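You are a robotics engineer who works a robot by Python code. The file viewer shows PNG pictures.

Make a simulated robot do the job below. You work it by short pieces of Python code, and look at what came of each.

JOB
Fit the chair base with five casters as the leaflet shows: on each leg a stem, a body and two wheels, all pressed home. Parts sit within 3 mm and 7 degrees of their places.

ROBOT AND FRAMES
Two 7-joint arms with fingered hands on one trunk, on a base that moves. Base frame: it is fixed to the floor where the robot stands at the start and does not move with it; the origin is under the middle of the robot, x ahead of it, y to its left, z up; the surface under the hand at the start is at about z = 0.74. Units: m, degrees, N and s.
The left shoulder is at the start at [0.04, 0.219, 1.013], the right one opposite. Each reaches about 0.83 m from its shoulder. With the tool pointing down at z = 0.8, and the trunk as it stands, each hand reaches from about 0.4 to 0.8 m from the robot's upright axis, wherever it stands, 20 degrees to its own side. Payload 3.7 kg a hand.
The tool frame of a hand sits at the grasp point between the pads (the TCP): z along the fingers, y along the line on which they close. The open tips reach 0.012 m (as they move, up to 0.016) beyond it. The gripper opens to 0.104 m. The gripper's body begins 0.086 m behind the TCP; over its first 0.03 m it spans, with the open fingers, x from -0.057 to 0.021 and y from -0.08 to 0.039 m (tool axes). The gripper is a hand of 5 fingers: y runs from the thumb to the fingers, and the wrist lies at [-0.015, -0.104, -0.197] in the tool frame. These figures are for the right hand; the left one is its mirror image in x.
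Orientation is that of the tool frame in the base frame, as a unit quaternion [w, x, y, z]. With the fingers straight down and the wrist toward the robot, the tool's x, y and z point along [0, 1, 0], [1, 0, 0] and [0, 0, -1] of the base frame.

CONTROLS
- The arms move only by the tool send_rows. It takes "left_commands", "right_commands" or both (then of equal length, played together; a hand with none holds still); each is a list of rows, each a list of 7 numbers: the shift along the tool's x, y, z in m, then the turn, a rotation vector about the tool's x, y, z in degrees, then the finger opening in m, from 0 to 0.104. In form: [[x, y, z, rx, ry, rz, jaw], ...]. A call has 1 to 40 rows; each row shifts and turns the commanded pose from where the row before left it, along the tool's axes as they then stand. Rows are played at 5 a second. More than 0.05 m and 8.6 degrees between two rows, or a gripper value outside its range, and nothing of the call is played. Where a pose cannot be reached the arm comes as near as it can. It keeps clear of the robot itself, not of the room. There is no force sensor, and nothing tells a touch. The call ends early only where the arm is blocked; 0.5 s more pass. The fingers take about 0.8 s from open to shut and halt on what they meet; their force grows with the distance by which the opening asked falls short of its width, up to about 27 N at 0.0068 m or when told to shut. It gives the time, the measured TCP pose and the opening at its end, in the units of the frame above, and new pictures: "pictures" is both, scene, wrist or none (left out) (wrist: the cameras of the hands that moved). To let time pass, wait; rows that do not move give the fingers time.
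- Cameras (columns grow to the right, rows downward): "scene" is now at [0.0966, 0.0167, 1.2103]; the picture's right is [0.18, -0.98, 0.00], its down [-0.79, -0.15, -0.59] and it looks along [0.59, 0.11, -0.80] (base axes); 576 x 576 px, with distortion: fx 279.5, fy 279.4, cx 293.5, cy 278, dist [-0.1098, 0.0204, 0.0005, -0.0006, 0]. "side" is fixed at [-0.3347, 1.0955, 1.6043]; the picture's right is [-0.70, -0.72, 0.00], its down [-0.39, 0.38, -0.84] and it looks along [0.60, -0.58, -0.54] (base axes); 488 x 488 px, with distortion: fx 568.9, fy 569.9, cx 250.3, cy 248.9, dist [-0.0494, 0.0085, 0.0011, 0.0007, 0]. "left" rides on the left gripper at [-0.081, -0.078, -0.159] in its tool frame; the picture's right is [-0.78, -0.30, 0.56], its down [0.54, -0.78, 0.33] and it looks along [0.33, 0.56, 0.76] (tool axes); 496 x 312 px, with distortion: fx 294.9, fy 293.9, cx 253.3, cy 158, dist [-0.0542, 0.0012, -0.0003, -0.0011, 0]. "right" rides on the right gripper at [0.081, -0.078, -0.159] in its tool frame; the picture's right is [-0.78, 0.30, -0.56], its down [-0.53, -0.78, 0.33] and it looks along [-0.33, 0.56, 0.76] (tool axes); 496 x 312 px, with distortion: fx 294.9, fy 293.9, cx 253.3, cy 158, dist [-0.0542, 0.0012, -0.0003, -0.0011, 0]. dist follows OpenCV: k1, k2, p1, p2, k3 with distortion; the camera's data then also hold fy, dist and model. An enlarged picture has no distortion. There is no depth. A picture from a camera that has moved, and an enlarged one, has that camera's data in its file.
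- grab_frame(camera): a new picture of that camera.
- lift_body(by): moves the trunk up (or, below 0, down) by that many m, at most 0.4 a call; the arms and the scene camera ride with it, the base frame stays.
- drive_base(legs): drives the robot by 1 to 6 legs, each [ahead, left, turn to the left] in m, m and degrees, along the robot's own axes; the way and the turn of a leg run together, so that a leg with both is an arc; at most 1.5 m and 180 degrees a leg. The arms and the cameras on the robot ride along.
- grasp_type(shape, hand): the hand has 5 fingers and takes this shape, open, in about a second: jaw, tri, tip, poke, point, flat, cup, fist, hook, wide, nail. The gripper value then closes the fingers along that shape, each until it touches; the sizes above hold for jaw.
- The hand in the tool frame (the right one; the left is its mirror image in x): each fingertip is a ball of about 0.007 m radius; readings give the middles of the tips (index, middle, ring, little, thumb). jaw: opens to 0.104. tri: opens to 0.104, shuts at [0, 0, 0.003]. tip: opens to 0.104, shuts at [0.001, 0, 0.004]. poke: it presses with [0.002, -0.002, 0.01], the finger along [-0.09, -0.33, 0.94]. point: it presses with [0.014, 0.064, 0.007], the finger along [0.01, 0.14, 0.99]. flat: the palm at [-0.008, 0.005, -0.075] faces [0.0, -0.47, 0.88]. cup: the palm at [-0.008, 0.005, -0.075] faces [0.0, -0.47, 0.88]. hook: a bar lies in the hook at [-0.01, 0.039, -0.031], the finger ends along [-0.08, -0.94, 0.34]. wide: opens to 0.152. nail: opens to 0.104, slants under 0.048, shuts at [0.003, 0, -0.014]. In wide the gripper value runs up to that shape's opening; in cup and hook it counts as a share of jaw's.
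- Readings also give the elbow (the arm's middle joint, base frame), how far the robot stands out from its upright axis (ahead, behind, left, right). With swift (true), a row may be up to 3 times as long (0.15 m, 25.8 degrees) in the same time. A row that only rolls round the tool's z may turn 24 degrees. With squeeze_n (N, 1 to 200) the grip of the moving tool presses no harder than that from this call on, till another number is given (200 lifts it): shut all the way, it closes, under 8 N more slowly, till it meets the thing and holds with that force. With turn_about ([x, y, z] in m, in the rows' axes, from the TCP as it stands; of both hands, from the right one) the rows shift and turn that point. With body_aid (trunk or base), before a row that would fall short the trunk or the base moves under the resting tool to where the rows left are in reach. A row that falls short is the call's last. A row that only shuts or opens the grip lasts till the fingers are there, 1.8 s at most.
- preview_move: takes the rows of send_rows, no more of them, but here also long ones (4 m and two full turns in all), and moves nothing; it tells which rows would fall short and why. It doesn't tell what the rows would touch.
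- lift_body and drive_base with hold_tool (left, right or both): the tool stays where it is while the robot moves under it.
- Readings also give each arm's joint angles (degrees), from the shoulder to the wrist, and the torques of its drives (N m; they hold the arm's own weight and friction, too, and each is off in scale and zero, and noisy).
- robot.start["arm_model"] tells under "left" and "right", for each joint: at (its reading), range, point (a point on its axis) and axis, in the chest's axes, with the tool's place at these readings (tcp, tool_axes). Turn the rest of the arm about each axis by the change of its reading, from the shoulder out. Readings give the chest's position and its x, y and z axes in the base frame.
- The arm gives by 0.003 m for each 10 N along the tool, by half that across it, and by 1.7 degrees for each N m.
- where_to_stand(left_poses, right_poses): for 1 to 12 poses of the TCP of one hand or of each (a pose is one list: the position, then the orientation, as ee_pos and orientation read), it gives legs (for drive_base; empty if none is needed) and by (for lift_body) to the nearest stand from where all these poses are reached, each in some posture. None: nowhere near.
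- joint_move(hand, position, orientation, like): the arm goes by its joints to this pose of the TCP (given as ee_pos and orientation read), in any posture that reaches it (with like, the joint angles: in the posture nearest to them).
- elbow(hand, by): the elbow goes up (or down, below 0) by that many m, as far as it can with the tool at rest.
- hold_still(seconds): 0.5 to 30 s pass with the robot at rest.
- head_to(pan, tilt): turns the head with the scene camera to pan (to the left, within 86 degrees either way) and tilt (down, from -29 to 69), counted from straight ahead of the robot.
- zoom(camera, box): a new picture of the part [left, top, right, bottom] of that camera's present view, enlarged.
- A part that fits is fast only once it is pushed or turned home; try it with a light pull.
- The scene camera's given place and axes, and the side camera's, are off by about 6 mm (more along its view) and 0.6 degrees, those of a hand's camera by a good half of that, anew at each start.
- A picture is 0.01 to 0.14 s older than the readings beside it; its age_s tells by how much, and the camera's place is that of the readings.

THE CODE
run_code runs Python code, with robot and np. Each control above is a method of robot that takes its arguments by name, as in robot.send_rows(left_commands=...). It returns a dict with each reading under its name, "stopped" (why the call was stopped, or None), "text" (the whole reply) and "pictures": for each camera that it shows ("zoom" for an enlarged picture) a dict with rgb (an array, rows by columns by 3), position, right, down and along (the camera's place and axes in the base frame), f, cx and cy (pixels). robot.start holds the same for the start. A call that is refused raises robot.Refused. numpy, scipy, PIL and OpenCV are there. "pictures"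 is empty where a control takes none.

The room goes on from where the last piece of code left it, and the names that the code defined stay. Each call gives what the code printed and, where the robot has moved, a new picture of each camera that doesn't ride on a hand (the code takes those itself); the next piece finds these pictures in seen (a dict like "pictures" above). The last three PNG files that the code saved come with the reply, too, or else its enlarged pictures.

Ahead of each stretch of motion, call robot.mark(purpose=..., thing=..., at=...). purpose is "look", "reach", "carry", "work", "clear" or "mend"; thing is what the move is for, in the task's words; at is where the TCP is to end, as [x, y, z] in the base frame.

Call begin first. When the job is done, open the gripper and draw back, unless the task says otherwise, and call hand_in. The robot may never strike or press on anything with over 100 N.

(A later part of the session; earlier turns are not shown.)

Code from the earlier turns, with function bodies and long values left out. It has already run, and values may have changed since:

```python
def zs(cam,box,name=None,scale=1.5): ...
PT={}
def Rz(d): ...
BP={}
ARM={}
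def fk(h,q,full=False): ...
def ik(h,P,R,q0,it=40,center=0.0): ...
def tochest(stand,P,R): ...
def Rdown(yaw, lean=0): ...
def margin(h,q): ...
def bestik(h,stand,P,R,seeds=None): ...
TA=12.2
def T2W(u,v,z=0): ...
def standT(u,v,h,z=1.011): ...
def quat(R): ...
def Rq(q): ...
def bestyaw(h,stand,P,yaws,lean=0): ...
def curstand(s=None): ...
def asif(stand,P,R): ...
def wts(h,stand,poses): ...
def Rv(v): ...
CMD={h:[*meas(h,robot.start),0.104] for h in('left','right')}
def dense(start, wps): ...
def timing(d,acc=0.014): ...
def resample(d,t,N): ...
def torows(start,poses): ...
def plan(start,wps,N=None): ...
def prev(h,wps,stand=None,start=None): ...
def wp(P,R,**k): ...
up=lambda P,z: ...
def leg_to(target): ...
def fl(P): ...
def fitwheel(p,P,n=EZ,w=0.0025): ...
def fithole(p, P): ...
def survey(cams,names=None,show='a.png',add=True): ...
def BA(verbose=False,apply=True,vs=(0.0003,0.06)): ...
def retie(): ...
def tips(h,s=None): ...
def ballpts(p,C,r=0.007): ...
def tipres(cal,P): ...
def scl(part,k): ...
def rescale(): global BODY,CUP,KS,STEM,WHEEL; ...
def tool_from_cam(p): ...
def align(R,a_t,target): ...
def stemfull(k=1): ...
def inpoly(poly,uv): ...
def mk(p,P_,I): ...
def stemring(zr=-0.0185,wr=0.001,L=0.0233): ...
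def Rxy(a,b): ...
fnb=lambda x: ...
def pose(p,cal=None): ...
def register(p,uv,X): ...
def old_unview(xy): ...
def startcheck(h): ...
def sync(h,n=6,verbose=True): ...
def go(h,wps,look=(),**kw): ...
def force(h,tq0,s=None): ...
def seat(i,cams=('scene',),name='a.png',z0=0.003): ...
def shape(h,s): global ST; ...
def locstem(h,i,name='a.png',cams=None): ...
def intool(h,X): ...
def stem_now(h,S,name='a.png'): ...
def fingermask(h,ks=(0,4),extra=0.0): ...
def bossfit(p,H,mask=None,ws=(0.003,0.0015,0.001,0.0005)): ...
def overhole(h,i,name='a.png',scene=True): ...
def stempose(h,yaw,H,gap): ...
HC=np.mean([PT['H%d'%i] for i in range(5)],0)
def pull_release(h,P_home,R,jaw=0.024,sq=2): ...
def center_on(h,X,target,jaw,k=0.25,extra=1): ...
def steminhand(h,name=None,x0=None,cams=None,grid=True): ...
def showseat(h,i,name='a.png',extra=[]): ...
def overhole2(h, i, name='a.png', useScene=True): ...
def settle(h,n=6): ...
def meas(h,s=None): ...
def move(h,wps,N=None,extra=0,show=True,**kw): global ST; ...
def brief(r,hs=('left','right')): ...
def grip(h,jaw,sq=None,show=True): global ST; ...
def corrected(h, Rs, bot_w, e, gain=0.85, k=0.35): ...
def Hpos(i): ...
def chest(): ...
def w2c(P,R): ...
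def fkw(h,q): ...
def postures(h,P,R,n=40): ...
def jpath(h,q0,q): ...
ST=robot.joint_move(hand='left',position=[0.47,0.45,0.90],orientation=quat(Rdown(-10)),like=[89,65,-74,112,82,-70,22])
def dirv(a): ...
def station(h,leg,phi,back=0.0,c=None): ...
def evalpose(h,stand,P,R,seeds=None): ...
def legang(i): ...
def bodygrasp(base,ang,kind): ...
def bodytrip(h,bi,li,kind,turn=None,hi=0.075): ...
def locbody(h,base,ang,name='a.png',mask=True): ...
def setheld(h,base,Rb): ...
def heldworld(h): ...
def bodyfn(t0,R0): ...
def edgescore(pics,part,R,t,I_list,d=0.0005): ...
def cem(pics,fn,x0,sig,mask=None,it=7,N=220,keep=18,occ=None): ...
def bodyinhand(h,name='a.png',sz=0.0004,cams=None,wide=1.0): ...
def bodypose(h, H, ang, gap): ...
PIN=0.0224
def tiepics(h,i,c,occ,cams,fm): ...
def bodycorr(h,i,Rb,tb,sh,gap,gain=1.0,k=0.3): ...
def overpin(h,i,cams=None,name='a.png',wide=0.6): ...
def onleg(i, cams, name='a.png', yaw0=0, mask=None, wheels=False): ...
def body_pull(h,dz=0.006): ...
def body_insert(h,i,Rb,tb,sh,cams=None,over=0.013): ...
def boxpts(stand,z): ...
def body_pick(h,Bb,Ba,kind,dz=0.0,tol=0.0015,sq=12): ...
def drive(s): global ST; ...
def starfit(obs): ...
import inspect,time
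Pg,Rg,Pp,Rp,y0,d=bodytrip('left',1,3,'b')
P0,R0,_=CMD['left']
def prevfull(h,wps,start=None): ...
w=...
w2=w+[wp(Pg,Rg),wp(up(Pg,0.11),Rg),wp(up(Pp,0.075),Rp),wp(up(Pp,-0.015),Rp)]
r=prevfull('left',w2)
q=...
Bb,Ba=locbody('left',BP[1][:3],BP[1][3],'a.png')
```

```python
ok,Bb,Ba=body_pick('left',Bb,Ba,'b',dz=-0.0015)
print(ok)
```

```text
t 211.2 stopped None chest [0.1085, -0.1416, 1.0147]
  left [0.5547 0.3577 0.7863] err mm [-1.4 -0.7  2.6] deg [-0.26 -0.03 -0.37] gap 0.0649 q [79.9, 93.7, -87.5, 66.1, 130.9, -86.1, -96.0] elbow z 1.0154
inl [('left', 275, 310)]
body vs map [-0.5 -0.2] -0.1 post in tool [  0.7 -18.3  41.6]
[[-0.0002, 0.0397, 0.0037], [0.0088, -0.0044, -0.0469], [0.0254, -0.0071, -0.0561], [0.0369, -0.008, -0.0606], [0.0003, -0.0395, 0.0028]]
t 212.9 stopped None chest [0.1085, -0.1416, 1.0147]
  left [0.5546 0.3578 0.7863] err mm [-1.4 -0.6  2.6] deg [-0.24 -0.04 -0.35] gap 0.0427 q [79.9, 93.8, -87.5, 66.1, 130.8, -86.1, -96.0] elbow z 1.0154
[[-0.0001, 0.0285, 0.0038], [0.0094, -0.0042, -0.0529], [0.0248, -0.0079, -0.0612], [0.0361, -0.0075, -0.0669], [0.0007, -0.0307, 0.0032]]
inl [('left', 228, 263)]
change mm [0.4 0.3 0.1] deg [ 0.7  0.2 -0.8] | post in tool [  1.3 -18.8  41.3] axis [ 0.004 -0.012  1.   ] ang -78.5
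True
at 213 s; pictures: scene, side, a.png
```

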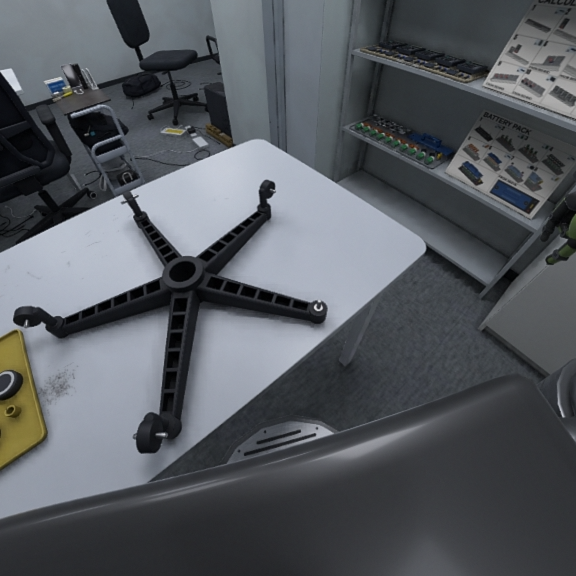

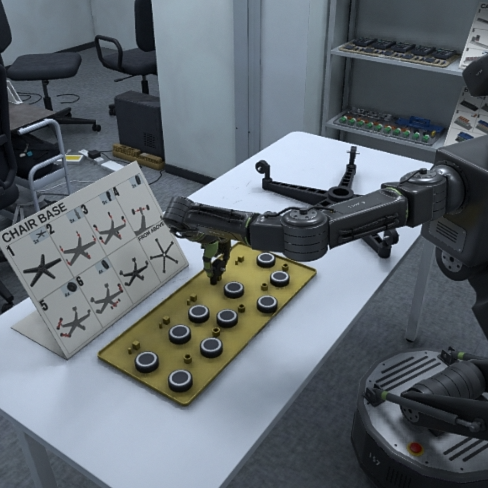

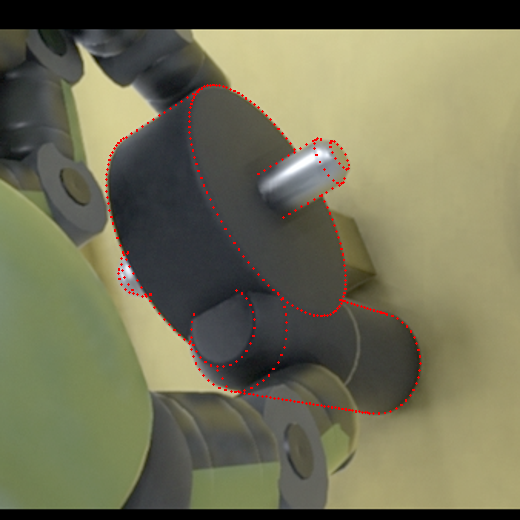

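```python
P0,R0,_=CMD['left']; print(PIN)
Pt,Rt=bodypose('left',PT['H3'],legang(3),PIN+0.006)
Pt=up(Pt,-0.0015)
w=[wp(up(P0,0.028),R0,v=0.012,r=0.004),wp(up(P0,0.095),R0,r=0.05),wp(up(Pt,0.035),Rt,r=0.03),wp(Pt,Rt,v=0.02)]
robot.mark(purpose='carry',thing='body',at=fl(Pt))
go('left',w,look=[wp(up(Pt,-0.045),Rt)])
Rb,tb,e,sh,da=overpin('left',3,None,'a.png',wide=1.0)
```

```text
0.0224
t 219.3 stopped None chest [0.109, -0.1448, 1.0143]
  left [ 0.3786 -0.3521  0.8488] err mm [-3.5  1.9  3. ] deg [ 0.08 -0.08 -0.14] gap 0.0419 q [90.2, 7.3, -85.0, 97.4, 109.8, -61.6, -31.9] elbow z 1.0161
inl [('left', 248, 274)]
change mm [ 1.1 -1.1 -0.1] deg [-0.4  0.4 -1.6] | post in tool [  3.2 -18.4  41.6] axis [0.005 0.005 1.   ] ang -133.6
inl [('left', 154, 164)]
left tie [ 1.1 -1.3  0. ]
inl [('scene', 142, 156)]
scene tie [ 0.1 -0.2  0. ]
inl [('left', 238, 276), ('scene', 248, 279)]
socket - collar mm [-1.2 -0.9 29.8] axis [0.006 0.01  1.   ] yaw off -1.7
at 219 s; pictures: scene, side, a.png
```

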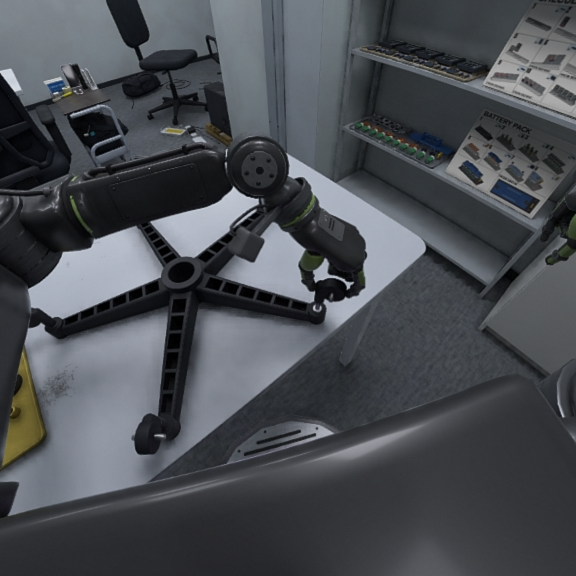

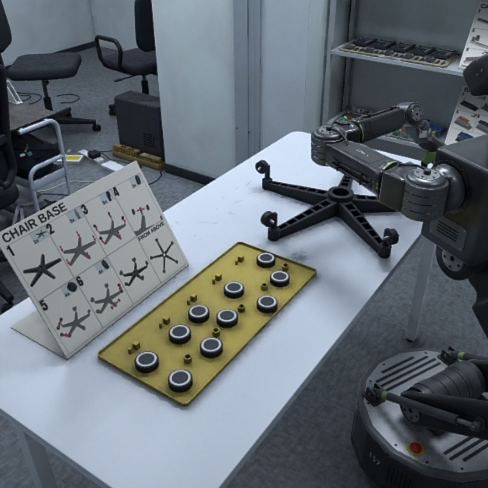

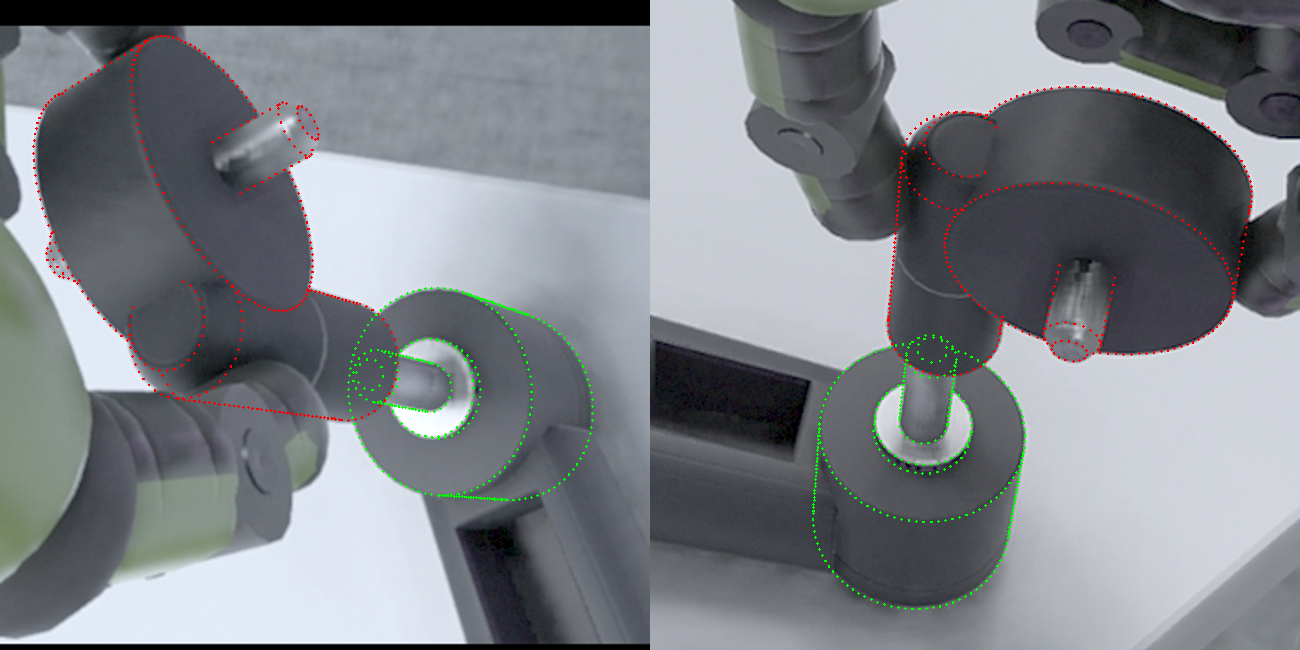

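```python
Rb,tb,e,sh,da=body_insert('left',3,Rb,tb,sh,over=0.015)
```

```text
t 221.0 stopped None chest [0.109, -0.1448, 1.0143]
  left [ 0.3808 -0.3515  0.8291] err mm [-2.1  2.2  0.9] deg [ 0.16  0.05 -0.2 ] gap 0.0413 q [88.9, 7.5, -86.8, 98.0, 107.3, -60.0, -30.4] elbow z 1.0111
inl [('left', 234, 265)]
change mm [-0.3 -0.5 -0.3] deg [-0.7 -0.4  0.1] | post in tool [  3.7 -17.6  41.8] axis [-0.005  0.01   1.   ] ang -131.9
inl [('left', 106, 112)]
left tie [-0.1 -2.2  0. ]
inl [('scene', 81, 106)]
scene tie [ 0.1 -0.2  0. ]
inl [('left', 221, 265), ('scene', 240, 274)]
socket - collar mm [-0.5 -0.4 11.2] axis [-0.005  0.012  1.   ] yaw off 0.2
t 223.0 stopped None chest [0.1081, -0.143, 1.0143]
  left [ 0.3797 -0.352   0.8161] err mm [-3.7  1.7 14.1] deg [-0.3  -0.31 -0.16] gap 0.0401 q [87.3, 7.4, -87.8, 98.1, 105.5, -58.8, -30.7] elbow z 1.001
F [ -1.9102  -3.8731 -24.162 ] [[0.0007, 0.0274, 0.0041], [0.0086, -0.0027, -0.0577], [0.0253, -0.0031, -0.0661], [0.0368, -0.0052, -0.0709], [0.0007, -0.0301, 0.0018]]
inl [('left', 240, 264)]
change mm [ 0.9 -1.4  0.4] deg [ 1.4 -0.1 -1. ] | post in tool [  4.3 -18.5  40. ] axis [-0.012 -0.004  1.   ] ang -132.8
inl [('left', 79, 82)]
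left tie [-0.5 -1.7  0. ]
inl [('scene', 65, 75)]
scene tie [-0.   0.1  0. ]
inl [('left', 199, 257), ('scene', 219, 272)]
socket - collar mm [-0.8 -0.3 -0.2] axis [-0.013 -0.004  1.   ] yaw off -0.6
at 223 s; pictures: scene, side, b.png, a.png
```

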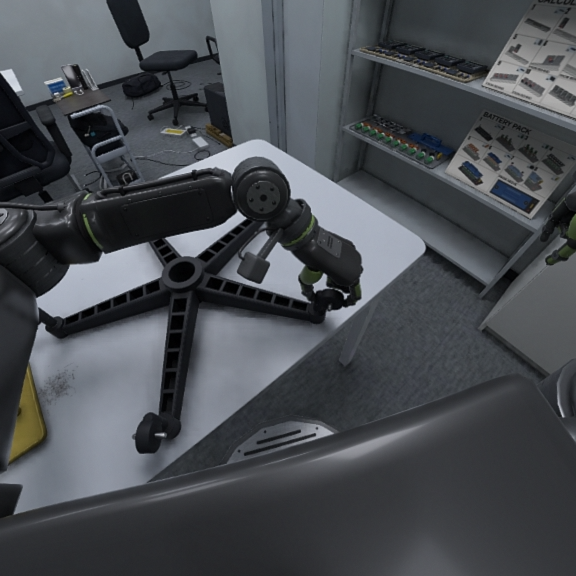

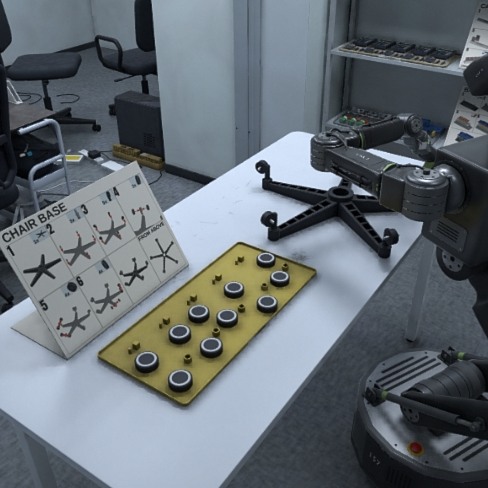

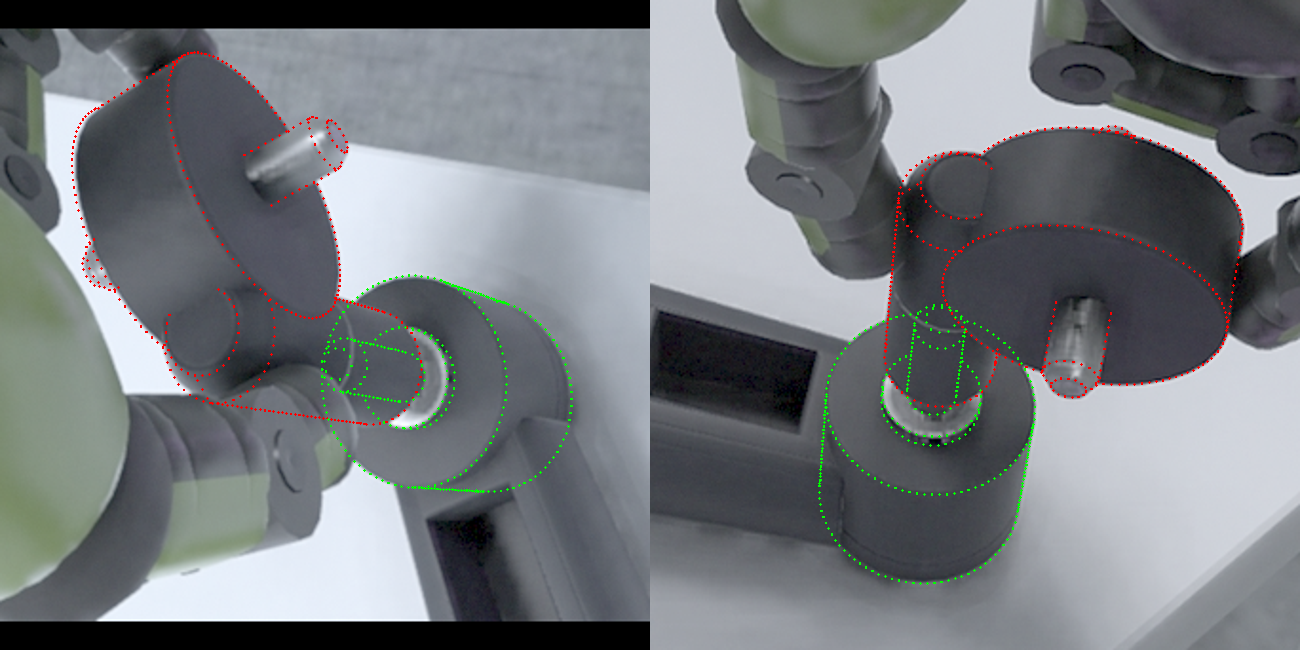

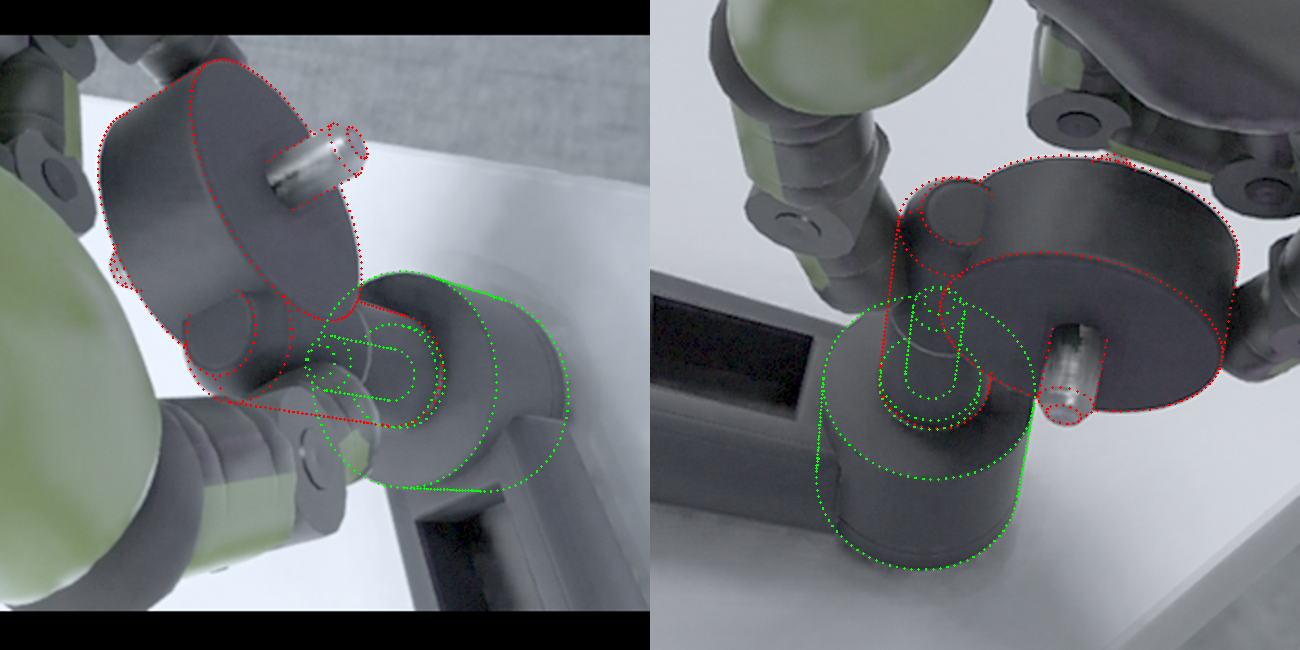

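```python
Ph=body_pull('left')
ims,out=onleg(3,('scene','left'),'a.png',mask=fingermask('left'))
```

```text
t 224.3 stopped None chest [0.1112, -0.1438, 1.0119]
  left [ 0.3829 -0.3521  0.8225] err mm [-0.6  1.7  0.4] deg [ 0.12  0.03 -0.12] gap 0.0421 q [88.8, 7.5, -87.9, 97.8, 107.4, -59.1, -31.0] elbow z 1.0056
scene leg 3 dxy [0.9 0.3] body gap 0.70 mm (+-0.28) yaw -1.3
left leg 3 dxy [1.1 1. ] body gap -0.08 mm (+-0.14) yaw 1.5
at 224 s; pictures: scene, side, a.png
```

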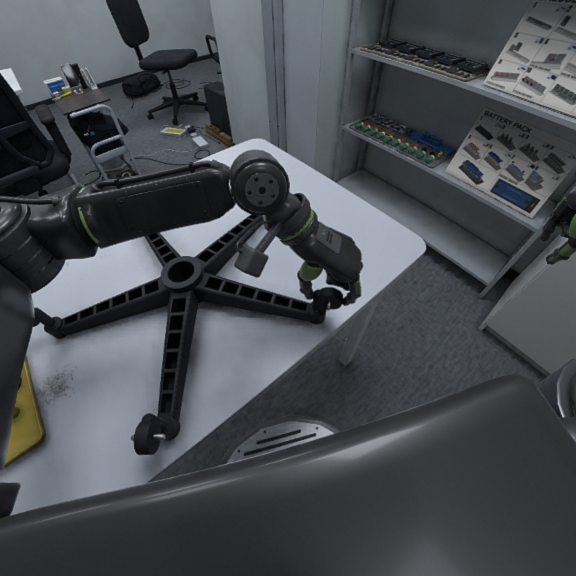

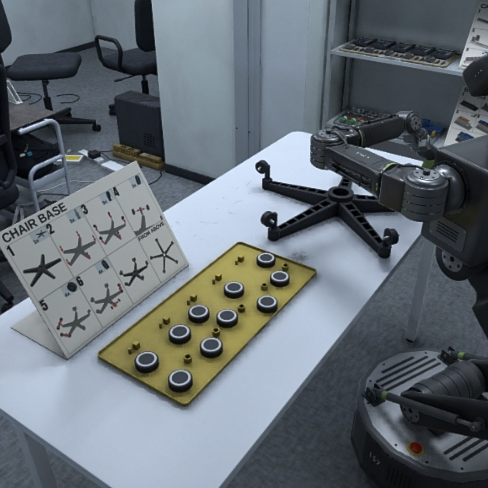

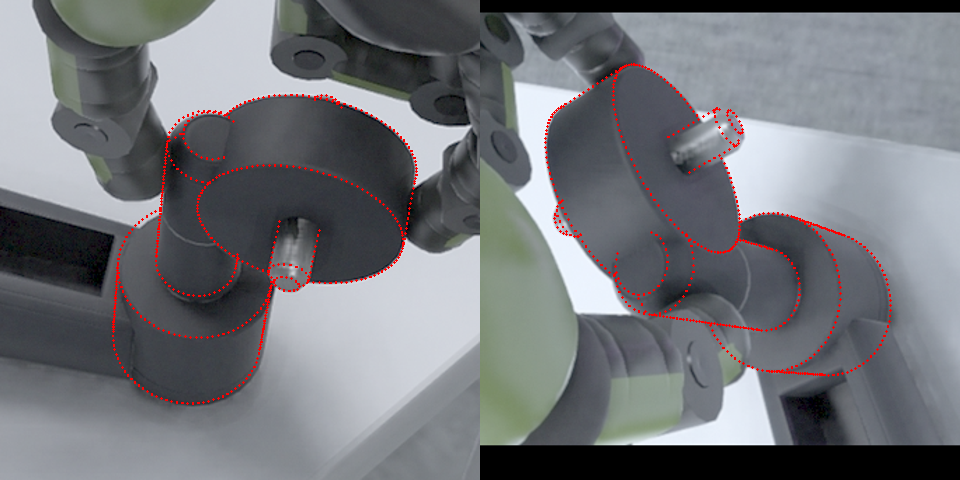

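```python
def W2T(P): return (Rz(-TA)@np.asarray(P,float).T).T
def track(h,stand,q,start,wps,step=2):
    ps=plan(start,wps); ps=ps[step-1::step]+[ps[-1]]; out=[]
    for P,R,j in ps:
        Pc,Rc=tochest(stand,P,R); q,e=ik(h,Pc,Rc,q,it=6); pts=fk(h,q,True)[2]@Rz(stand[2]).T+[stand[0],stand[1],stand[3]]
        out.append((q.copy(),e,pts[3],pts[5]))
    return q,out,list(ps[-1])
def wheelpick(h,k,yaw): return np.r_[PT['W%d'%k][:2],0.7575],Rdown(yaw)
def bearing(h,stand,P):
    s=Rz(stand[2])@[0.04,0.219 if h=='left' else -0.219,0]+[stand[0],stand[1],0]; d=P-s; return np.degrees(np.arctan2(d[1],d[0]))
WH={'left':[4,7,6,8,9],'right':[0,1,2,3,5]}
def simcycle(h,stand,phi,dy,q0,hubyaw=0,ks=None,verbose=False):
    ks=ks or WH[h]; res=[]
    P,R=wheelpick(h,ks[0],bearing(h,stand,PT['W%d'%ks[0]])+dy); Pc,Rc=tochest(stand,up(P,0.08),R); q,e=ik(h,Pc,Rc,q0,it=30,center=0.3); cur=[up(P,0.08),R,0.06]
    for n,k in enumerate(ks):
        P,R=wheelpick(h,k,bearing(h,stand,PT['W%d'%k])+dy); Ps,Rs=station(h,156,phi,0.03); Pe,_=station(h,156,phi,-0.01)
        segs=[('pick',[wp(up(P,0.08),R),wp(P,R)]),('stat',[wp(up(P,0.12),R),wp(up(Ps,0.07),Rs),wp(Ps,Rs),wp(Pe,Rs)]),('back',[wp(Ps,Rs),wp(up(Ps,0.08),Rs)])]
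        if h=='right':
            Ph=up(HC,0.03); y=bearing(h,stand,HC)+hubyaw; segs.append(('hub',[wp(up(Ph,0.05),Rdown(y+36)),wp(Ph,Rdown(y+36)),wp(Ph,Rdown(y-36)),wp(up(Ph,0.07),Rdown(y-36))]))
        for nm,w in segs:
            q,o,cur=track(h,stand,q,cur,w,step=3); m=min(margin(h,a[0]) for a in o); e=max(a[1] for a in o)
            ez=min([a[2][2] for a in o if W2T(a[2])[0]>0.22] or [9]); res.append((m,e,ez))
            if verbose: print(h,k,nm,'margin %.0f err %.3f elbowz %.3f'%(m,e,ez),np.round(q),'elbow',np.round(W2T(o[-1][2]),2))
    r=np.array(res); return r[:,0].min(),r[:,1].max(),r[:,2].min()
t0=time.time(); S=standT(0.03,0.21,-12,1.08)
print(simcycle('left',S,75,0,[85,40,-80,90,80,-65,0],verbose=True))
print(simcycle('right',S,75,0,[85,40,-80,90,80,-65,0],verbose=True)); print(time.time()-t0)
```

```text
left 4 pick margin 31 err 0.000 elbowz 1.016 [ 67.  61. -86. 111.  39. -62.  70.] elbow [0.32 0.64 1.02]
left 4 stat margin 29 err 0.000 elbowz 0.886 [ 51.   8. -76.  92.  81. -50. 125.] elbow [0.36 0.39 0.89]
left 4 back margin 37 err 0.000 elbowz 0.898 [ 58.  14. -70. 100.  86. -56. 131.] elbow [0.39 0.41 0.92]
left 7 pick margin 9 err 0.000 elbowz 0.949 [ 62.  79. -89. 131.  29. -66.  85.] elbow [0.25 0.7  1.04]
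left 7 stat margin 9 err 0.000 elbowz 0.889 [ 52.   8. -76.  92.  81. -49. 125.] elbow [0.37 0.39 0.89]
left 7 back margin 37 err 0.000 elbowz 0.901 [ 59.  14. -71. 100.  87. -56. 131.] elbow [0.39 0.41 0.93]
left 6 pick margin 26 err 0.000 elbowz 0.951 [ 65.  71. -86. 113.  38. -61.  74.] elbow [0.28 0.68 1.03]
left 6 stat margin 25 err 0.000 elbowz 0.890 [ 52.   8. -77.  92.  81. -49. 125.] elbow [0.37 0.39 0.89]
left 6 back margin 37 err 0.000 elbowz 0.902 [ 59.  14. -71. 100.  87. -55. 131.] elbow [0.39 0.42 0.93]
left 8 pick margin 26 err 0.000 elbowz 0.949 [ 63.  81. -84. 108.  41. -56.  75.] elbow [0.24 0.7  1.05]
left 8 stat margin 26 err 0.000 elbowz 0.891 [ 52.   9. -77.  92.  81. -49. 125.] elbow [0.37 0.39 0.89]
left 8 back margin 37 err 0.000 elbowz 0.903 [ 60.  14. -71. 100.  87. -55. 131.] elbow [0.39 0.42 0.93]
left 9 pick margin 10 err 0.000 elbowz 0.951 [ 62.  92. -91. 127.  31. -60.  91.] elbow [0.19 0.72 1.08]
left 9 stat margin 10 err 0.000 elbowz 0.890 [ 52.   8. -77.  92.  81. -49. 125.] elbow [0.37 0.39 0.89]
left 9 back margin 37 err 0.000 elbowz 0.902 [ 59.  14. -71. 100.  87. -55. 131.] elbow [0.39 0.42 0.93]
(np.float64(8.882620923845366), np.float64(3.9386729597634216e-07), np.float64(0.8862749248177625))
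right 0 pick margin 44 err 0.000 elbowz 0.987 [ 72.  21. -89.  89.  44. -60.  54.] elbow [ 0.28 -0.17  0.99]
right 0 stat margin 5 err 0.000 elbowz 1.017 [ 54. 100. -99. 127. 157. -15.  57.] elbow [-0.07 -0.32  1.1 ]
right 0 back margin 5 err 0.000 elbowz 9.000 [ 53. 115. -86. 131. 155. -29.  67.] elbow [-0.13 -0.29  1.15]
right 0 hub margin 16 err 0.000 elbowz 9.000 [ 68.  45. -57.  87.  35. -99.  77.] elbow [ 0.19 -0.27  1.  ]
right 1 pick margin 17 err 0.000 elbowz 0.921 [ 58.  20. -76. 104.  34. -73.  49.] elbow [ 0.26 -0.16  0.92]
right 1 stat margin 0 err 0.000 elbowz 0.949 [ 47. 100. -93. 127. 162. -15.  52.] elbow [-0.07 -0.32  1.1 ]
right 1 back margin 0 err 0.000 elbowz 9.000 [ 47. 115. -82. 131. 160. -28.  62.] elbow [-0.12 -0.29  1.16]
right 1 hub margin 12 err 0.000 elbowz 9.000 [  63.   43.  -49.   87.   30. -102.   73.] elbow [ 0.2  -0.26  0.98]
right 2 pick margin 13 err 0.000 elbowz 0.926 [ 60.  -1. -73.  75.  36. -66.  34.] elbow [ 0.3  -0.05  0.93]
right 2 stat margin 11 err 0.000 elbowz 0.918 [-38.  41.  29. 127.  92. -62. 105.] elbow [-0.15 -0.2   0.89]
right 2 back margin 13 err 0.000 elbowz 9.000 [-44.  45.  49. 131. 105. -71. 109.] elbow [-0.16 -0.22  0.92]
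right 2 hub margin 10 err 0.000 elbowz 9.000 [  57.   38.  -37.   87.   21. -105.   66.] elbow [ 0.2  -0.24  0.95]
right 3 pick margin 9 err 0.000 elbowz 0.874 [ 48.   4. -70.  99.  28. -78.  35.] elbow [ 0.26 -0.07  0.87]
right 3 stat margin 7 err 0.000 elbowz 0.865 [-24.  22.  35. 127.  83. -87. 104.] elbow [-0.11 -0.12  0.81]
right 3 back margin 13 err 0.000 elbowz 9.000 [-23.  31.  48. 131.  96. -93. 114.] elbow [-0.1  -0.17  0.83]
right 3 hub margin 8 err 0.000 elbowz 9.000 [  54.   34.  -30.   87.   15. -107.   61.] elbow [ 0.21 -0.23  0.93]
right 5 pick margin 7 err 0.000 elbowz 0.894 [ 51. -14. -67.  72.  28. -70.  24.] elbow [0.28 0.03 0.9 ]
right 5 stat margin 8 err 0.000 elbowz 0.867 [ -15.   10.   41.  127.   76. -102.  101.] elbow [-0.05 -0.07  0.78]
right 5 back margin 5 err 0.000 elbowz 9.000 [ -10.   21.   51.  131.   90. -110.  115.] elbow [-0.04 -0.13  0.79]
right 5 hub margin 5 err 0.000 elbowz 9.000 [  51.   29.  -22.   87.    7. -108.   55.] elbow [ 0.22 -0.21  0.92]
(np.float64(0.0), np.float64(3.687367674476494e-06), np.float64(0.8646309426861672))
1.401566743850708
at 224 s; pictures: none, as the robot has not moved
```

```python
def score(r): return min(r[0],(r[2]-0.86)*500,25)-r[1]*2000
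t0=time.time(); RES=[]
for u in (-0.04,0.02,0.07):
  for v in (0.12,0.2,0.28):
    for hd in (-25,-10,5):
      for z in (1.03,1.10):
        S=standT(u,v,hd,z)
        r=simcycle('right',S,75,0,[85,40,-80,90,80,-65,0],ks=[1,5,3])
        RES.append((score(r),u,v,hd,z,np.round(r,3)))
RES.sort(key=lambda a:-a[0])
for a in RES[:20]: print(a)
print(time.time()-t0)
```

```text
(np.float64(6.448064206353711), 0.02, 0.28, -25, 1.1, array([6.797, 0.   , 0.966]))
(np.float64(5.492358692656005), -0.04, 0.2, 5, 1.03, array([5.498, 0.   , 0.91 ]))
(np.float64(5.180434754658118), -0.04, 0.2, -10, 1.03, array([5.186, 0.   , 0.876]))
(np.float64(1.924863237431286), -0.04, 0.2, -10, 1.1, array([1.933, 0.   , 0.935]))
(np.float64(-0.0005594489005253719), 0.02, 0.28, 5, 1.03, array([0.002, 0.   , 0.897]))
(np.float64(-0.00210036629452171), 0.07, 0.28, -10, 1.1, array([0.   , 0.   , 0.965]))
(np.float64(-0.002387247173327148), -0.04, 0.28, -10, 1.03, array([0.   , 0.   , 0.876]))
(np.float64(-0.002510519827631261), 0.02, 0.28, 5, 1.1, array([0.   , 0.   , 0.966]))
(np.float64(-0.004277889668161356), -0.04, 0.28, 5, 1.03, array([0.   , 0.   , 0.902]))
(np.float64(-0.006180620326859929), -0.04, 0.28, 5, 1.1, array([0.   , 0.   , 1.003]))
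(np.float64(-0.019411047710607116), 0.02, 0.28, -10, 1.1, array([0.   , 0.   , 0.994]))
(np.float64(-0.025403391548412067), 0.02, 0.2, -10, 1.1, array([0.   , 0.   , 0.951]))
(np.float64(-0.06177654690483495), 0.02, 0.28, -10, 1.03, array([0.   , 0.   , 0.873]))
(np.float64(-0.1658915572416341), 0.07, 0.28, -10, 1.03, array([0.   , 0.   , 0.865]))
(np.float64(-0.7657021274554822), -0.04, 0.28, -10, 1.1, array([0.   , 0.   , 0.984]))
(np.float64(-7.382039922195513), 0.07, 0.2, -25, 1.1, array([0.   , 0.004, 0.888]))
(np.float64(-9.877396452410428), 0.07, 0.2, -25, 1.03, array([0.   , 0.005, 0.876]))
(np.float64(-24.244299160919194), 0.02, 0.2, 5, 1.03, array([0.   , 0.012, 0.876]))
(np.float64(-26.21814645002913), 0.07, 0.28, 5, 1.1, array([0.   , 0.013, 0.965]))
(np.float64(-37.34912787477863), -0.04, 0.12, 5, 1.03, array([0.   , 0.019, 0.951]))
30.60124921798706
at 224 s; pictures: none, as the robot has not moved
```

```python
def family(h,stand,P,R,q0,n=9,ds=12):
    Pc,Rc=tochest(stand,P,R); q0,e=ik(h,Pc,Rc,q0,it=40,center=0.3); out=[]
    for sg in (-1,1):
        q=q0.copy(); L=[]
        for k in range(n):
            for m in range(3):
                p,Rq,pts,axs=fk(h,q,True); J=np.r_[np.cross(axs,p-pts).T,0.25*axs.T]; nv=np.linalg.svd(J)[2][-1]
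                if k==0 and m==0: ref=nv*sg*np.sign(nv[0])
                nv=nv*np.sign(nv@ref); ref=nv; q,e=ik(h,Pc,Rc,q+nv*ds/3*1.5,it=5)
            if margin(h,q)<0.5: break
            L.append(q.copy())
        out=(L[::-1]+[q0]) if sg<0 else out+L
    for q in out:
        pts=fk(h,q,True)[2]@Rz(stand[2]).T+[stand[0],stand[1],stand[3]]; print(np.round(q),'m %.0f'%margin(h,q),'elbow',np.round(W2T(pts[3]),2))
S=standT(-0.05,0.2,-5,1.05)
for phi in (60,90):
    print('phi',phi); family('right',S,*station('right',156,phi,0),[20,70,-40,115,110,-40,80])
p,R,pts,axs=fk('right',ARM['right']['at'],True); print('j7 axis in tool',R.T@axs[6],'wrist',R.T@(pts[5]-p),'lengths',np.linalg.norm(pts[3]-pts[1]),np.linalg.norm(pts[5]-pts[3]),pts[1])
print(simcycle('right',S,75,0,[85,40,-80,90,80,-65,0],verbose=True))
```

```text
phi 60
[  71.  103. -111.  129.  163.   -5.   44.] m 1 elbow [-0.11 -0.33  1.06]
[  76.  103. -115.  129.  151.   -5.   56.] m 13 elbow [-0.11 -0.33  1.05]
[  81.  104. -119.  129.  139.   -6.   68.] m 15 elbow [-0.12 -0.33  1.05]
[  87.  105. -124.  129.  127.   -8.   79.] m 15 elbow [-0.12 -0.33  1.04]
[  95.  106. -130.  129.  116.  -10.   88.] m 15 elbow [-0.13 -0.32  1.03]
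[ 105.  109. -137.  129.  107.  -14.   96.] m 10 elbow [-0.14 -0.32  1.01]
[ 116.  114. -144.  129.   99.  -21.  101.] m 3 elbow [-0.16 -0.31  0.98]
phi 90
[ 25. 101. -62. 122. 157. -25.  83.] m 7 elbow [-0.07 -0.34  1.09]
[ 37. 100. -73. 122. 151. -26.  88.] m 13 elbow [-0.08 -0.34  1.08]
[ 50. 100. -83. 122. 146. -28.  93.] m 18 elbow [-0.08 -0.34  1.07]
[ 63. 100. -95. 122. 141. -29.  96.] m 22 elbow [-0.09 -0.34  1.06]
[  76.  100. -106.  122.  137.  -31.  100.] m 22 elbow [-0.09 -0.33  1.05]
[  88.  101. -117.  122.  132.  -33.  104.] m 22 elbow [-0.1  -0.33  1.04]
[ 101.  103. -127.  122.  128.  -35.  108.] m 20 elbow [-0.11 -0.33  1.03]
[ 114.  106. -137.  122.  122.  -39.  112.] m 10 elbow [-0.12 -0.33  1.01]
[ 126.  110. -145.  122.  116.  -44.  117.] m 2 elbow [-0.13 -0.32  0.98]
j7 axis in tool [0.     0.6018 0.7986] wrist [-0.015  -0.1044 -0.1972] lengths 0.31776236403954455 0.2934971720477048 [ 0.0395 -0.2212  0.0002]
right 0 pick margin 44 err 0.000 elbowz 0.979 [ 76.  21. -86.  76.  52. -58.  46.] elbow [ 0.26 -0.14  0.98]
right 0 stat margin 13 err 0.000 elbowz 1.008 [ 50. 100. -87. 127. 144. -13.  80.] elbow [-0.08 -0.34  1.07]
right 0 back margin 12 err 0.000 elbowz 9.000 [ 53. 114. -78. 130. 149. -27.  84.] elbow [-0.14 -0.31  1.12]
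right 0 hub margin 20 err 0.000 elbowz 9.000 [ 75.  44. -59.  73.  37. -95.  71.] elbow [ 0.18 -0.25  1.  ]
right 1 pick margin 20 err 0.000 elbowz 0.921 [ 64.  21. -72.  93.  40. -71.  45.] elbow [ 0.23 -0.14  0.92]
right 1 stat margin 2 err 0.000 elbowz 0.950 [ 37. 100. -75. 127. 155. -12.  70.] elbow [-0.08 -0.34  1.08]
right 1 back margin 2 err 0.000 elbowz 9.000 [ 43. 116. -71. 130. 160. -25.  73.] elbow [-0.13 -0.31  1.14]
right 1 hub margin 12 err 0.000 elbowz 9.000 [ 68.  40. -44.  73.  26. -99.  64.] elbow [ 0.19 -0.24  0.97]
right 2 pick margin 15 err 0.000 elbowz 0.922 [ 64.  -3. -63.  59.  38. -65.  25.] elbow [ 0.26 -0.01  0.92]
right 2 stat margin 15 err 0.000 elbowz 0.908 [-20.  30.  32. 127.  81. -80. 116.] elbow [-0.12 -0.18  0.79]
right 2 back margin 14 err 0.000 elbowz 9.000 [-20.  38.  46. 130.  94. -87. 124.] elbow [-0.12 -0.22  0.82]
right 2 hub margin 14 err 0.000 elbowz 9.000 [  65.   37.  -37.   73.   21. -101.   61.] elbow [ 0.2  -0.23  0.95]
right 3 pick margin 12 err 0.000 elbowz 0.871 [ 54.   4. -61.  88.  31. -78.  32.] elbow [ 0.23 -0.05  0.87]
right 3 stat margin 12 err 0.000 elbowz 0.899 [-10.  17.  38. 127.  74. -97. 112.] elbow [-0.08 -0.12  0.75]
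right 3 back margin 10 err 0.000 elbowz 9.000 [  -6.   27.   48.  130.   88. -105.  124.] elbow [-0.06 -0.18  0.77]
right 3 hub margin 11 err 0.000 elbowz 9.000 [  62.   33.  -28.   73.   13. -102.   56.] elbow [ 0.2  -0.21  0.94]
right 5 pick margin 7 err 0.000 elbowz 0.894 [ 59. -16. -57.  56.  29. -67.  19.] elbow [0.24 0.06 0.91]
right 5 stat margin 0 err 0.000 elbowz 0.872 [  -2.    8.   43.  127.   68. -108.  108.] elbow [-0.03 -0.08  0.74]
right 5 back margin 0 err 0.000 elbowz 9.000 [   2.   21.   50.  130.   83. -115.  123.] elbow [-0.02 -0.15  0.76]
right 5 hub margin 1 err 0.000 elbowz 9.000 [  60.   31.  -24.   73.    9. -103.   53.] elbow [ 0.2  -0.2   0.93]
(np.float64(0.025510999316438188), np.float64(4.590372748209974e-06), np.float64(0.8709249616675849))
at 224 s; pictures: none, as the robot has not moved
```

```python
def simcycle(h,stand,phi,dy,q0,hubyaw=0,ks=None,verbose=False):
    ks=ks or WH[h]; res=[]
    P,R=wheelpick(h,ks[0],bearing(h,stand,PT['W%d'%ks[0]])+dy); Pc,Rc=tochest(stand,up(P,0.08),R); q,e=ik(h,Pc,Rc,q0,it=30,center=0.3); cur=[up(P,0.08),R,0.06]
    for n,k in enumerate(ks):
        P,R=wheelpick(h,k,bearing(h,stand,PT['W%d'%k])+dy); Ps,Rs=station(h,156,phi,0.03); Pe,_=station(h,156,phi,-0.01)
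        segs=[('pick',[wp(up(P,0.08),R),wp(P,R)]),('stat',[wp(up(P,0.13),R),wp(up(Ps,0.08),Rs),wp(Ps,Rs),wp(Pe,Rs)]),('back',[wp(Ps,Rs),wp(up(Ps,0.07),Rs)])]
        if h=='right':
            Ph=up(HC,0.03); y=bearing(h,stand,HC)+hubyaw; segs.append(('hub',[wp(up(Ph,0.05),Rdown(y+36)),wp(Ph,Rdown(y+36)),wp(Ph,Rdown(y-36)),wp(up(Ph,0.07),Rdown(y-36))]))
        for nm,w in segs:
            q,o,cur=track(h,stand,q,cur,w,step=3); m=min(margin(h,a[0]) for a in o); e=max(a[1] for a in o)
            ez=min([a[2][2]+(0 if W2T(a[2])[0]>0.22 else -0.02) for a in o]); res.append((m,e,ez))
            if verbose: print(h,k,nm,'margin %.0f err %.3f elbowz %.3f'%(m,e,ez),np.round(q),'elbow',np.round(W2T(o[-1][2]),2))
    r=np.array(res); return r[:,0].min(),r[:,1].max(),r[:,2].min()
t0=time.time(); RES=[]; rg=np.random.default_rng(1)
while time.time()-t0<50:
    x=(round(rg.uniform(-0.08,0.06),2),round(rg.uniform(0.14,0.32),2),round(rg.uniform(-25,20)),round(rg.uniform(1.01,1.12),2),rg.choice([80,90,100]),round(rg.uniform(-70,20)),round(rg.uniform(-60,20)))
    r=simcycle('right',standT(*x[:4]),x[4],x[5],[85,40,-80,90,80,-65,0],hubyaw=x[6],ks=[1,2,5,3])
    RES.append((score(r),x,np.round(r,3)))
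RES.sort(key=lambda a:-a[0])
for a in RES[:15]: print(round(a[0],1),[float(v) for v in a[1]],a[2])
print(len(RES))
```

```text
1.6 [0.04, 0.3, 5.0, 1.04, 100.0, -51.0, 7.0] [1.561 0.    0.879]
0.0 [0.05, 0.26, -2.0, 1.02, 100.0, -26.0, -43.0] [0.006 0.    0.927]
0.0 [0.03, 0.2, -1.0, 1.03, 100.0, -48.0, -39.0] [0.005 0.    0.918]
-0.0 [-0.06, 0.23, 10.0, 1.04, 100.0, -23.0, -48.0] [0.    0.    0.919]
-0.0 [0.05, 0.28, -10.0, 1.02, 100.0, -35.0, -33.0] [0.    0.    0.893]
-0.0 [-0.07, 0.26, 13.0, 1.08, 100.0, 6.0, -19.0] [0.    0.    0.953]
-0.0 [-0.03, 0.16, 2.0, 1.04, 100.0, -46.0, -37.0] [0.001 0.    0.906]
-0.0 [0.03, 0.3, 5.0, 1.09, 100.0, -68.0, -55.0] [0.    0.    0.958]
-0.0 [0.01, 0.18, -9.0, 1.07, 90.0, -32.0, -50.0] [0.    0.    0.926]
-0.0 [0.0, 0.29, 3.0, 1.05, 100.0, -2.0, -58.0] [0.    0.    0.966]
-0.0 [-0.03, 0.27, 4.0, 1.06, 90.0, 8.0, -9.0] [0.    0.    0.919]
-0.0 [0.02, 0.23, -11.0, 1.05, 90.0, 15.0, -44.0] [0.    0.    0.911]
-0.0 [-0.01, 0.23, -1.0, 1.03, 80.0, 0.0, -38.0] [0.    0.    0.895]
-0.0 [-0.07, 0.27, 4.0, 1.08, 90.0, -31.0, -5.0] [0.    0.    0.951]
-0.0 [-0.04, 0.24, 19.0, 1.1, 80.0, -2.0, -12.0] [0.    0.    0.972]
69
at 224 s; pictures: none, as the robot has not moved
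```

```python
S=standT(-0.03,0.22,0,1.05); h='right'
def showtrack(h,S,q,cur,w,step=2):
    q,o,cur=track(h,S,q,cur,w,step=step)
    for a in o: print('   ',np.round(a[0]),'m %.0f e %.3f'%(margin(h,a[0]),a[1]),'elbow',np.round(W2T(a[2]),2),'wrist',np.round(W2T(a[3]),2))
    return q,cur
k=3; P,R=wheelpick(h,k,bearing(h,S,PT['W%d'%k])-20); Pc,Rc=tochest(S,P,R); q,e=ik(h,Pc,Rc,[85,40,-80,90,80,-65,0],it=30,center=0.3); print(q)
Ps,Rs=station(h,156,90,0.03)
q,cur=showtrack(h,S,q,[P,R,0.05],[wp(up(P,0.13),R),wp(up(Ps,0.08),Rs),wp(Ps,Rs)])
Ph=up(HC,0.03); y=bearing(h,S,HC)-30; print('hub',y)
q,cur=showtrack(h,S,q,cur,[wp(up(Ps,0.07),Rs),wp(up(Ph,0.05),Rdown(y+36)),wp(Ph,Rdown(y+36)),wp(Ph,Rdown(y-36)),wp(up(Ph,0.07),Rdown(y-36)),wp(up(P,0.08),R),wp(P,R)],3)
```

```text
[ 74.6402  15.7926 -90.0818  99.7232  38.5417 -79.699   78.7478]
    [ 77.  16. -88. 101.  41. -82.  78.] m 33 e 0.000 elbow [ 0.31 -0.07  0.98] wrist [0.36 0.22 0.98]
    [ 84.  16. -83. 103.  49. -88.  75.] m 27 e 0.000 elbow [ 0.32 -0.07  1.02] wrist [0.36 0.22 1.05]
    [ 84.  23. -76. 109.  56. -91.  82.] m 24 e 0.000 elbow [ 0.31 -0.11  1.02] wrist [0.35 0.18 1.09]
    [ 80.  32. -70. 116.  61. -91.  92.] m 24 e 0.000 elbow [ 0.29 -0.15  1.01] wrist [0.35 0.12 1.09]
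    [ 75.  42. -65. 122.  66. -89. 100.] m 22 e 0.000 elbow [ 0.25 -0.2   0.99] wrist [0.33 0.07 1.09]
    [ 69.  53. -59. 127.  72. -84. 107.] m 17 e 0.000 elbow [ 0.2  -0.24  0.99] wrist [0.32 0.01 1.08]
    [ 62.  65. -53. 130.  79. -76. 113.] m 14 e 0.000 elbow [ 0.14 -0.28  0.99] wrist [ 0.3  -0.05  1.07]
    [ 54.  79. -49. 132.  89. -64. 115.] m 12 e 0.000 elbow [ 0.08 -0.31  1.02] wrist [ 0.28 -0.1   1.06]
    [ 47.  94. -50. 133. 102. -49. 112.] m 11 e 0.000 elbow [ 0.01 -0.32  1.07] wrist [ 0.25 -0.15  1.04]
    [ 45. 107. -57. 132. 122. -39. 101.] m 12 e 0.000 elbow [-0.04 -0.31  1.11] wrist [ 0.22 -0.2   1.03]
    [ 48. 115. -69. 129. 141. -38.  90.] m 15 e 0.000 elbow [-0.07 -0.3   1.13] wrist [ 0.19 -0.24  1.02]
    [ 53. 121. -79. 126. 154. -41.  84.] m 10 e 0.000 elbow [-0.1  -0.28  1.14] wrist [ 0.15 -0.27  1.  ]
    [ 56. 117. -93. 122. 159. -38.  76.] m 5 e 0.000 elbow [-0.1  -0.29  1.12] wrist [ 0.14 -0.29  0.94]
    [ 58. 114. -99. 120. 160. -36.  72.] m 4 e 0.000 elbow [-0.09 -0.3   1.11] wrist [ 0.14 -0.29  0.92]
    [ 58. 114. -99. 120. 160. -36.  72.] m 4 e 0.000 elbow [-0.09 -0.3   1.11] wrist [ 0.14 -0.29  0.92]
hub -44.941311552380974
    [ 55. 120. -85. 123. 156. -42.  82.] m 8 e 0.000 elbow [-0.11 -0.29  1.13] wrist [ 0.15 -0.29  0.98]
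    [ 47. 112. -67. 114. 139. -49.  85.] m 25 e 0.000 elbow [-0.06 -0.3   1.12] wrist [ 0.22 -0.3   1.02]
    [ 42. 101. -50. 105. 119. -59.  84.] m 39 e 0.000 elbow [-0.01 -0.32  1.09] wrist [ 0.28 -0.3   1.04]
    [ 42.  87. -38.  98.  97. -73.  77.] m 42 e 0.000 elbow [ 0.04 -0.32  1.04] wrist [ 0.33 -0.29  1.06]
    [ 47.  74. -34.  92.  76. -82.  62.] m 33 e 0.000 elbow [ 0.09 -0.3   1.  ] wrist [ 0.37 -0.27  1.07]
    [ 53.  67. -37.  87.  61. -80.  44.] m 35 e 0.000 elbow [ 0.13 -0.29  0.98] wrist [ 0.41 -0.25  1.06]
    [ 49.  64. -41.  84.  51. -68.  36.] m 47 e 0.000 elbow [ 0.14 -0.28  0.96] wrist [ 0.42 -0.24  1.  ]
    [ 52.  59. -43.  85.  38. -82.  59.] m 33 e 0.000 elbow [ 0.16 -0.26  0.95] wrist [ 0.44 -0.2   1.  ]
    [ 56.  51. -44.  80.  29. -96.  77.] m 19 e 0.000 elbow [ 0.19 -0.24  0.94] wrist [ 0.47 -0.17  1.  ]
    [  60.   44.  -45.   69.   23. -108.   92.] m 7 e 0.000 elbow [ 0.23 -0.21  0.94] wrist [ 0.51 -0.16  1.  ]
    [  73.   47.  -57.   76.   34. -115.   95.] m 0 e 0.000 elbow [ 0.23 -0.22  0.99] wrist [ 0.5  -0.12  1.07]
    [  70.   45.  -59.   96.   38. -115.   94.] m 0 e 0.000 elbow [ 0.23 -0.21  0.98] wrist [ 0.45 -0.03  1.06]
    [  69.   38.  -63.  106.   39. -112.   90.] m 3 e 0.000 elbow [ 0.26 -0.18  0.97] wrist [0.4  0.05 1.05]
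    [  70.   29.  -67.  109.   38. -107.   82.] m 8 e 0.000 elbow [ 0.28 -0.14  0.96] wrist [0.37 0.13 1.04]
    [ 71.  17. -71. 105.  39. -97.  72.] m 18 e 0.000 elbow [ 0.3  -0.08  0.96] wrist [0.36 0.2  1.04]
    [ 65.  15. -78. 100.  32. -87.  70.] m 28 e 0.000 elbow [ 0.29 -0.06  0.92] wrist [0.36 0.22 0.96]
    [ 64.  15. -78. 100.  31. -86.  70.] m 29 e 0.000 elbow [ 0.29 -0.06  0.92] wrist [0.36 0.22 0.95]
at 224 s; pictures: none, as the robot has not moved
```

```python
def cyc(h,S,k,phi,dy,hubyaw=-10):
    P,R=wheelpick(h,k,bearing(h,S,PT['W%d'%k])+dy); Ps,Rs=station(h,156,phi,0.03); Pe,_=station(h,156,phi,-0.015)
    w=[wp(up(P,0.08),R,jaw=0.06),wp(P,R),wp(up(P,0.13),R),wp(up(Ps,0.08),Rs),wp(Ps,Rs),wp(Pe,Rs),wp(Ps,Rs),wp(up(Ps,0.07),Rs)]
    if h=='right':
        Ph=up(HC,0.03); y=bearing(h,S,HC)+hubyaw; w+=[wp(up(Ph,0.05),Rdown(y+36)),wp(Ph,Rdown(y+36)),wp(Ph,Rdown(y-36)),wp(up(Ph,0.07),Rdown(y-36))]
    return w
def prevlong(h,wps,stand=None,start=None,full=False):
    start=start or CMD[h]; ps=[]; j=start[2]
    for w in wps:
        p,r=asif(stand,w['P'],w['R']) if stand is not None else (w['P'],w['R']); j=w.get('jaw',j); ps.append((p,r,j))
    r=robot.preview_move(**{h+'_commands':torows(start,ps)}); return r['text'].split('\n'+h+' fingertips')[0]
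for x in [(-0.03,0.22,0,1.05),(-0.03,0.22,-10,1.06),(0.0,0.24,-8,1.07)]:
    S=standT(*x); print(x)
    print(simcycle('left',S,90,0,[85,40,-80,90,80,-65,0]),simcycle('right',S,90,-20,[80,20,-85,100,-135,75,-105],hubyaw=-10))
    for h,dy,ks in (('left',10,(4,9,8)),('right',-20,(0,5,2))):
        for k in ks:
            pre=[wp(up(CMD[h][0],0.08),CMD[h][1])]
            if h=='right': p,r=up(HC,0.12),Rdown(-30)
            else: p,r=T2W(0.42,0.2),Rdown(-30); p=np.r_[p[:2],0.92]
            p,r=asif(S,p,r); pre.append(wp(p,r))
            w=[wp(*asif(S,a['P'],a['R']),jaw=0.06) for a in cyc(h,S,k,90,dy)]
            try: print('  ',h,k,prevlong(h,pre+w)[:260])
            except robot.Refused as e: print('  ',h,k,'refused',e)
```

```text
(-0.03, 0.22, 0, 1.05)
(np.float64(8.320846318075626), np.float64(6.164620733578783e-07), np.float64(0.8991464063339647)) (np.float64(0.0), np.float64(3.92369039898097e-05), np.float64(0.770907170851723))
   left 4 every row is in reach
   left 9 every row is in reach
   left 8 every row is in reach
   right 0 every row is in reach
   right 5 right hand would fall short: row 3, 4, 5, 6 (row 3: the arm would meet the other arm; short by 0.211 m and 20.0 degrees; another posture of the arm reaches the last pose; with body_aid the robot looks for a place from which the rows are in reach)
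   right 2 every row is in reach
(-0.03, 0.22, -10, 1.06)
(np.float64(15.374157620233376), np.float64(3.598370085165569e-07), np.float64(0.8912509239028303)) (np.float64(0.0), np.float64(0.005956874664173521), np.float64(1.0135355571414866))
   left 4 every row is in reach
   left 9 every row is in reach
   left 8 every row is in reach
   right 0 right hand would fall short: row 11, 12 (row 11: joint 7 at its end (1 is at the shoulder); short by 0.01 m and 5.0 degrees; another posture of the arm reaches the last pose; with body_aid the robot looks for a place from which the rows are in reach)
   right 5 right hand would fall short: row 3, 4, 5, 6, 11, 12 (row 3: the arm would meet the other arm; short by 0.254 m and 23.0 degrees; another posture of the arm reaches the last pose; with body_aid the robot looks for a place from which the rows are in reach)
   right 2 right hand would fall short: row 3, 4, 5, 6, 11, 12 (row 3: the arm would meet the other arm; short by 0.103 m and 9.0 degrees; another posture of the arm reaches the last pose; with body_aid the robot looks for a place from which the rows are in reach)
(0.0, 0.24, -8, 1.07)
(np.float64(16.58765867647732), np.float64(4.542356511261176e-07), np.float64(0.8973040282150174)) (np.float64(0.0), np.float64(0.00017777170434075699), np.float64(0.9134441807861906))
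   left 4 every row is in reach
   left 9 every row is in reach
   left 8 every row is in reach
   right 0 every row is in reach
   right 5 right hand would fall short: row 3, 4, 5, 6 (row 3: the arm would meet the other arm; short by 0.28 m and 25.0 degrees; another posture of the arm reaches the last pose; with body_aid the robot looks for a place from which the rows are in reach)
   right 2 right hand would fall short: row 3, 4, 5, 6 (row 3: the arm would meet the other arm; short by 0.105 m and 9.0 degrees; another posture of the arm reaches the last pose; with body_aid the robot looks for a place from which the rows are in reach)
at 224 s; pictures: scene, side
```

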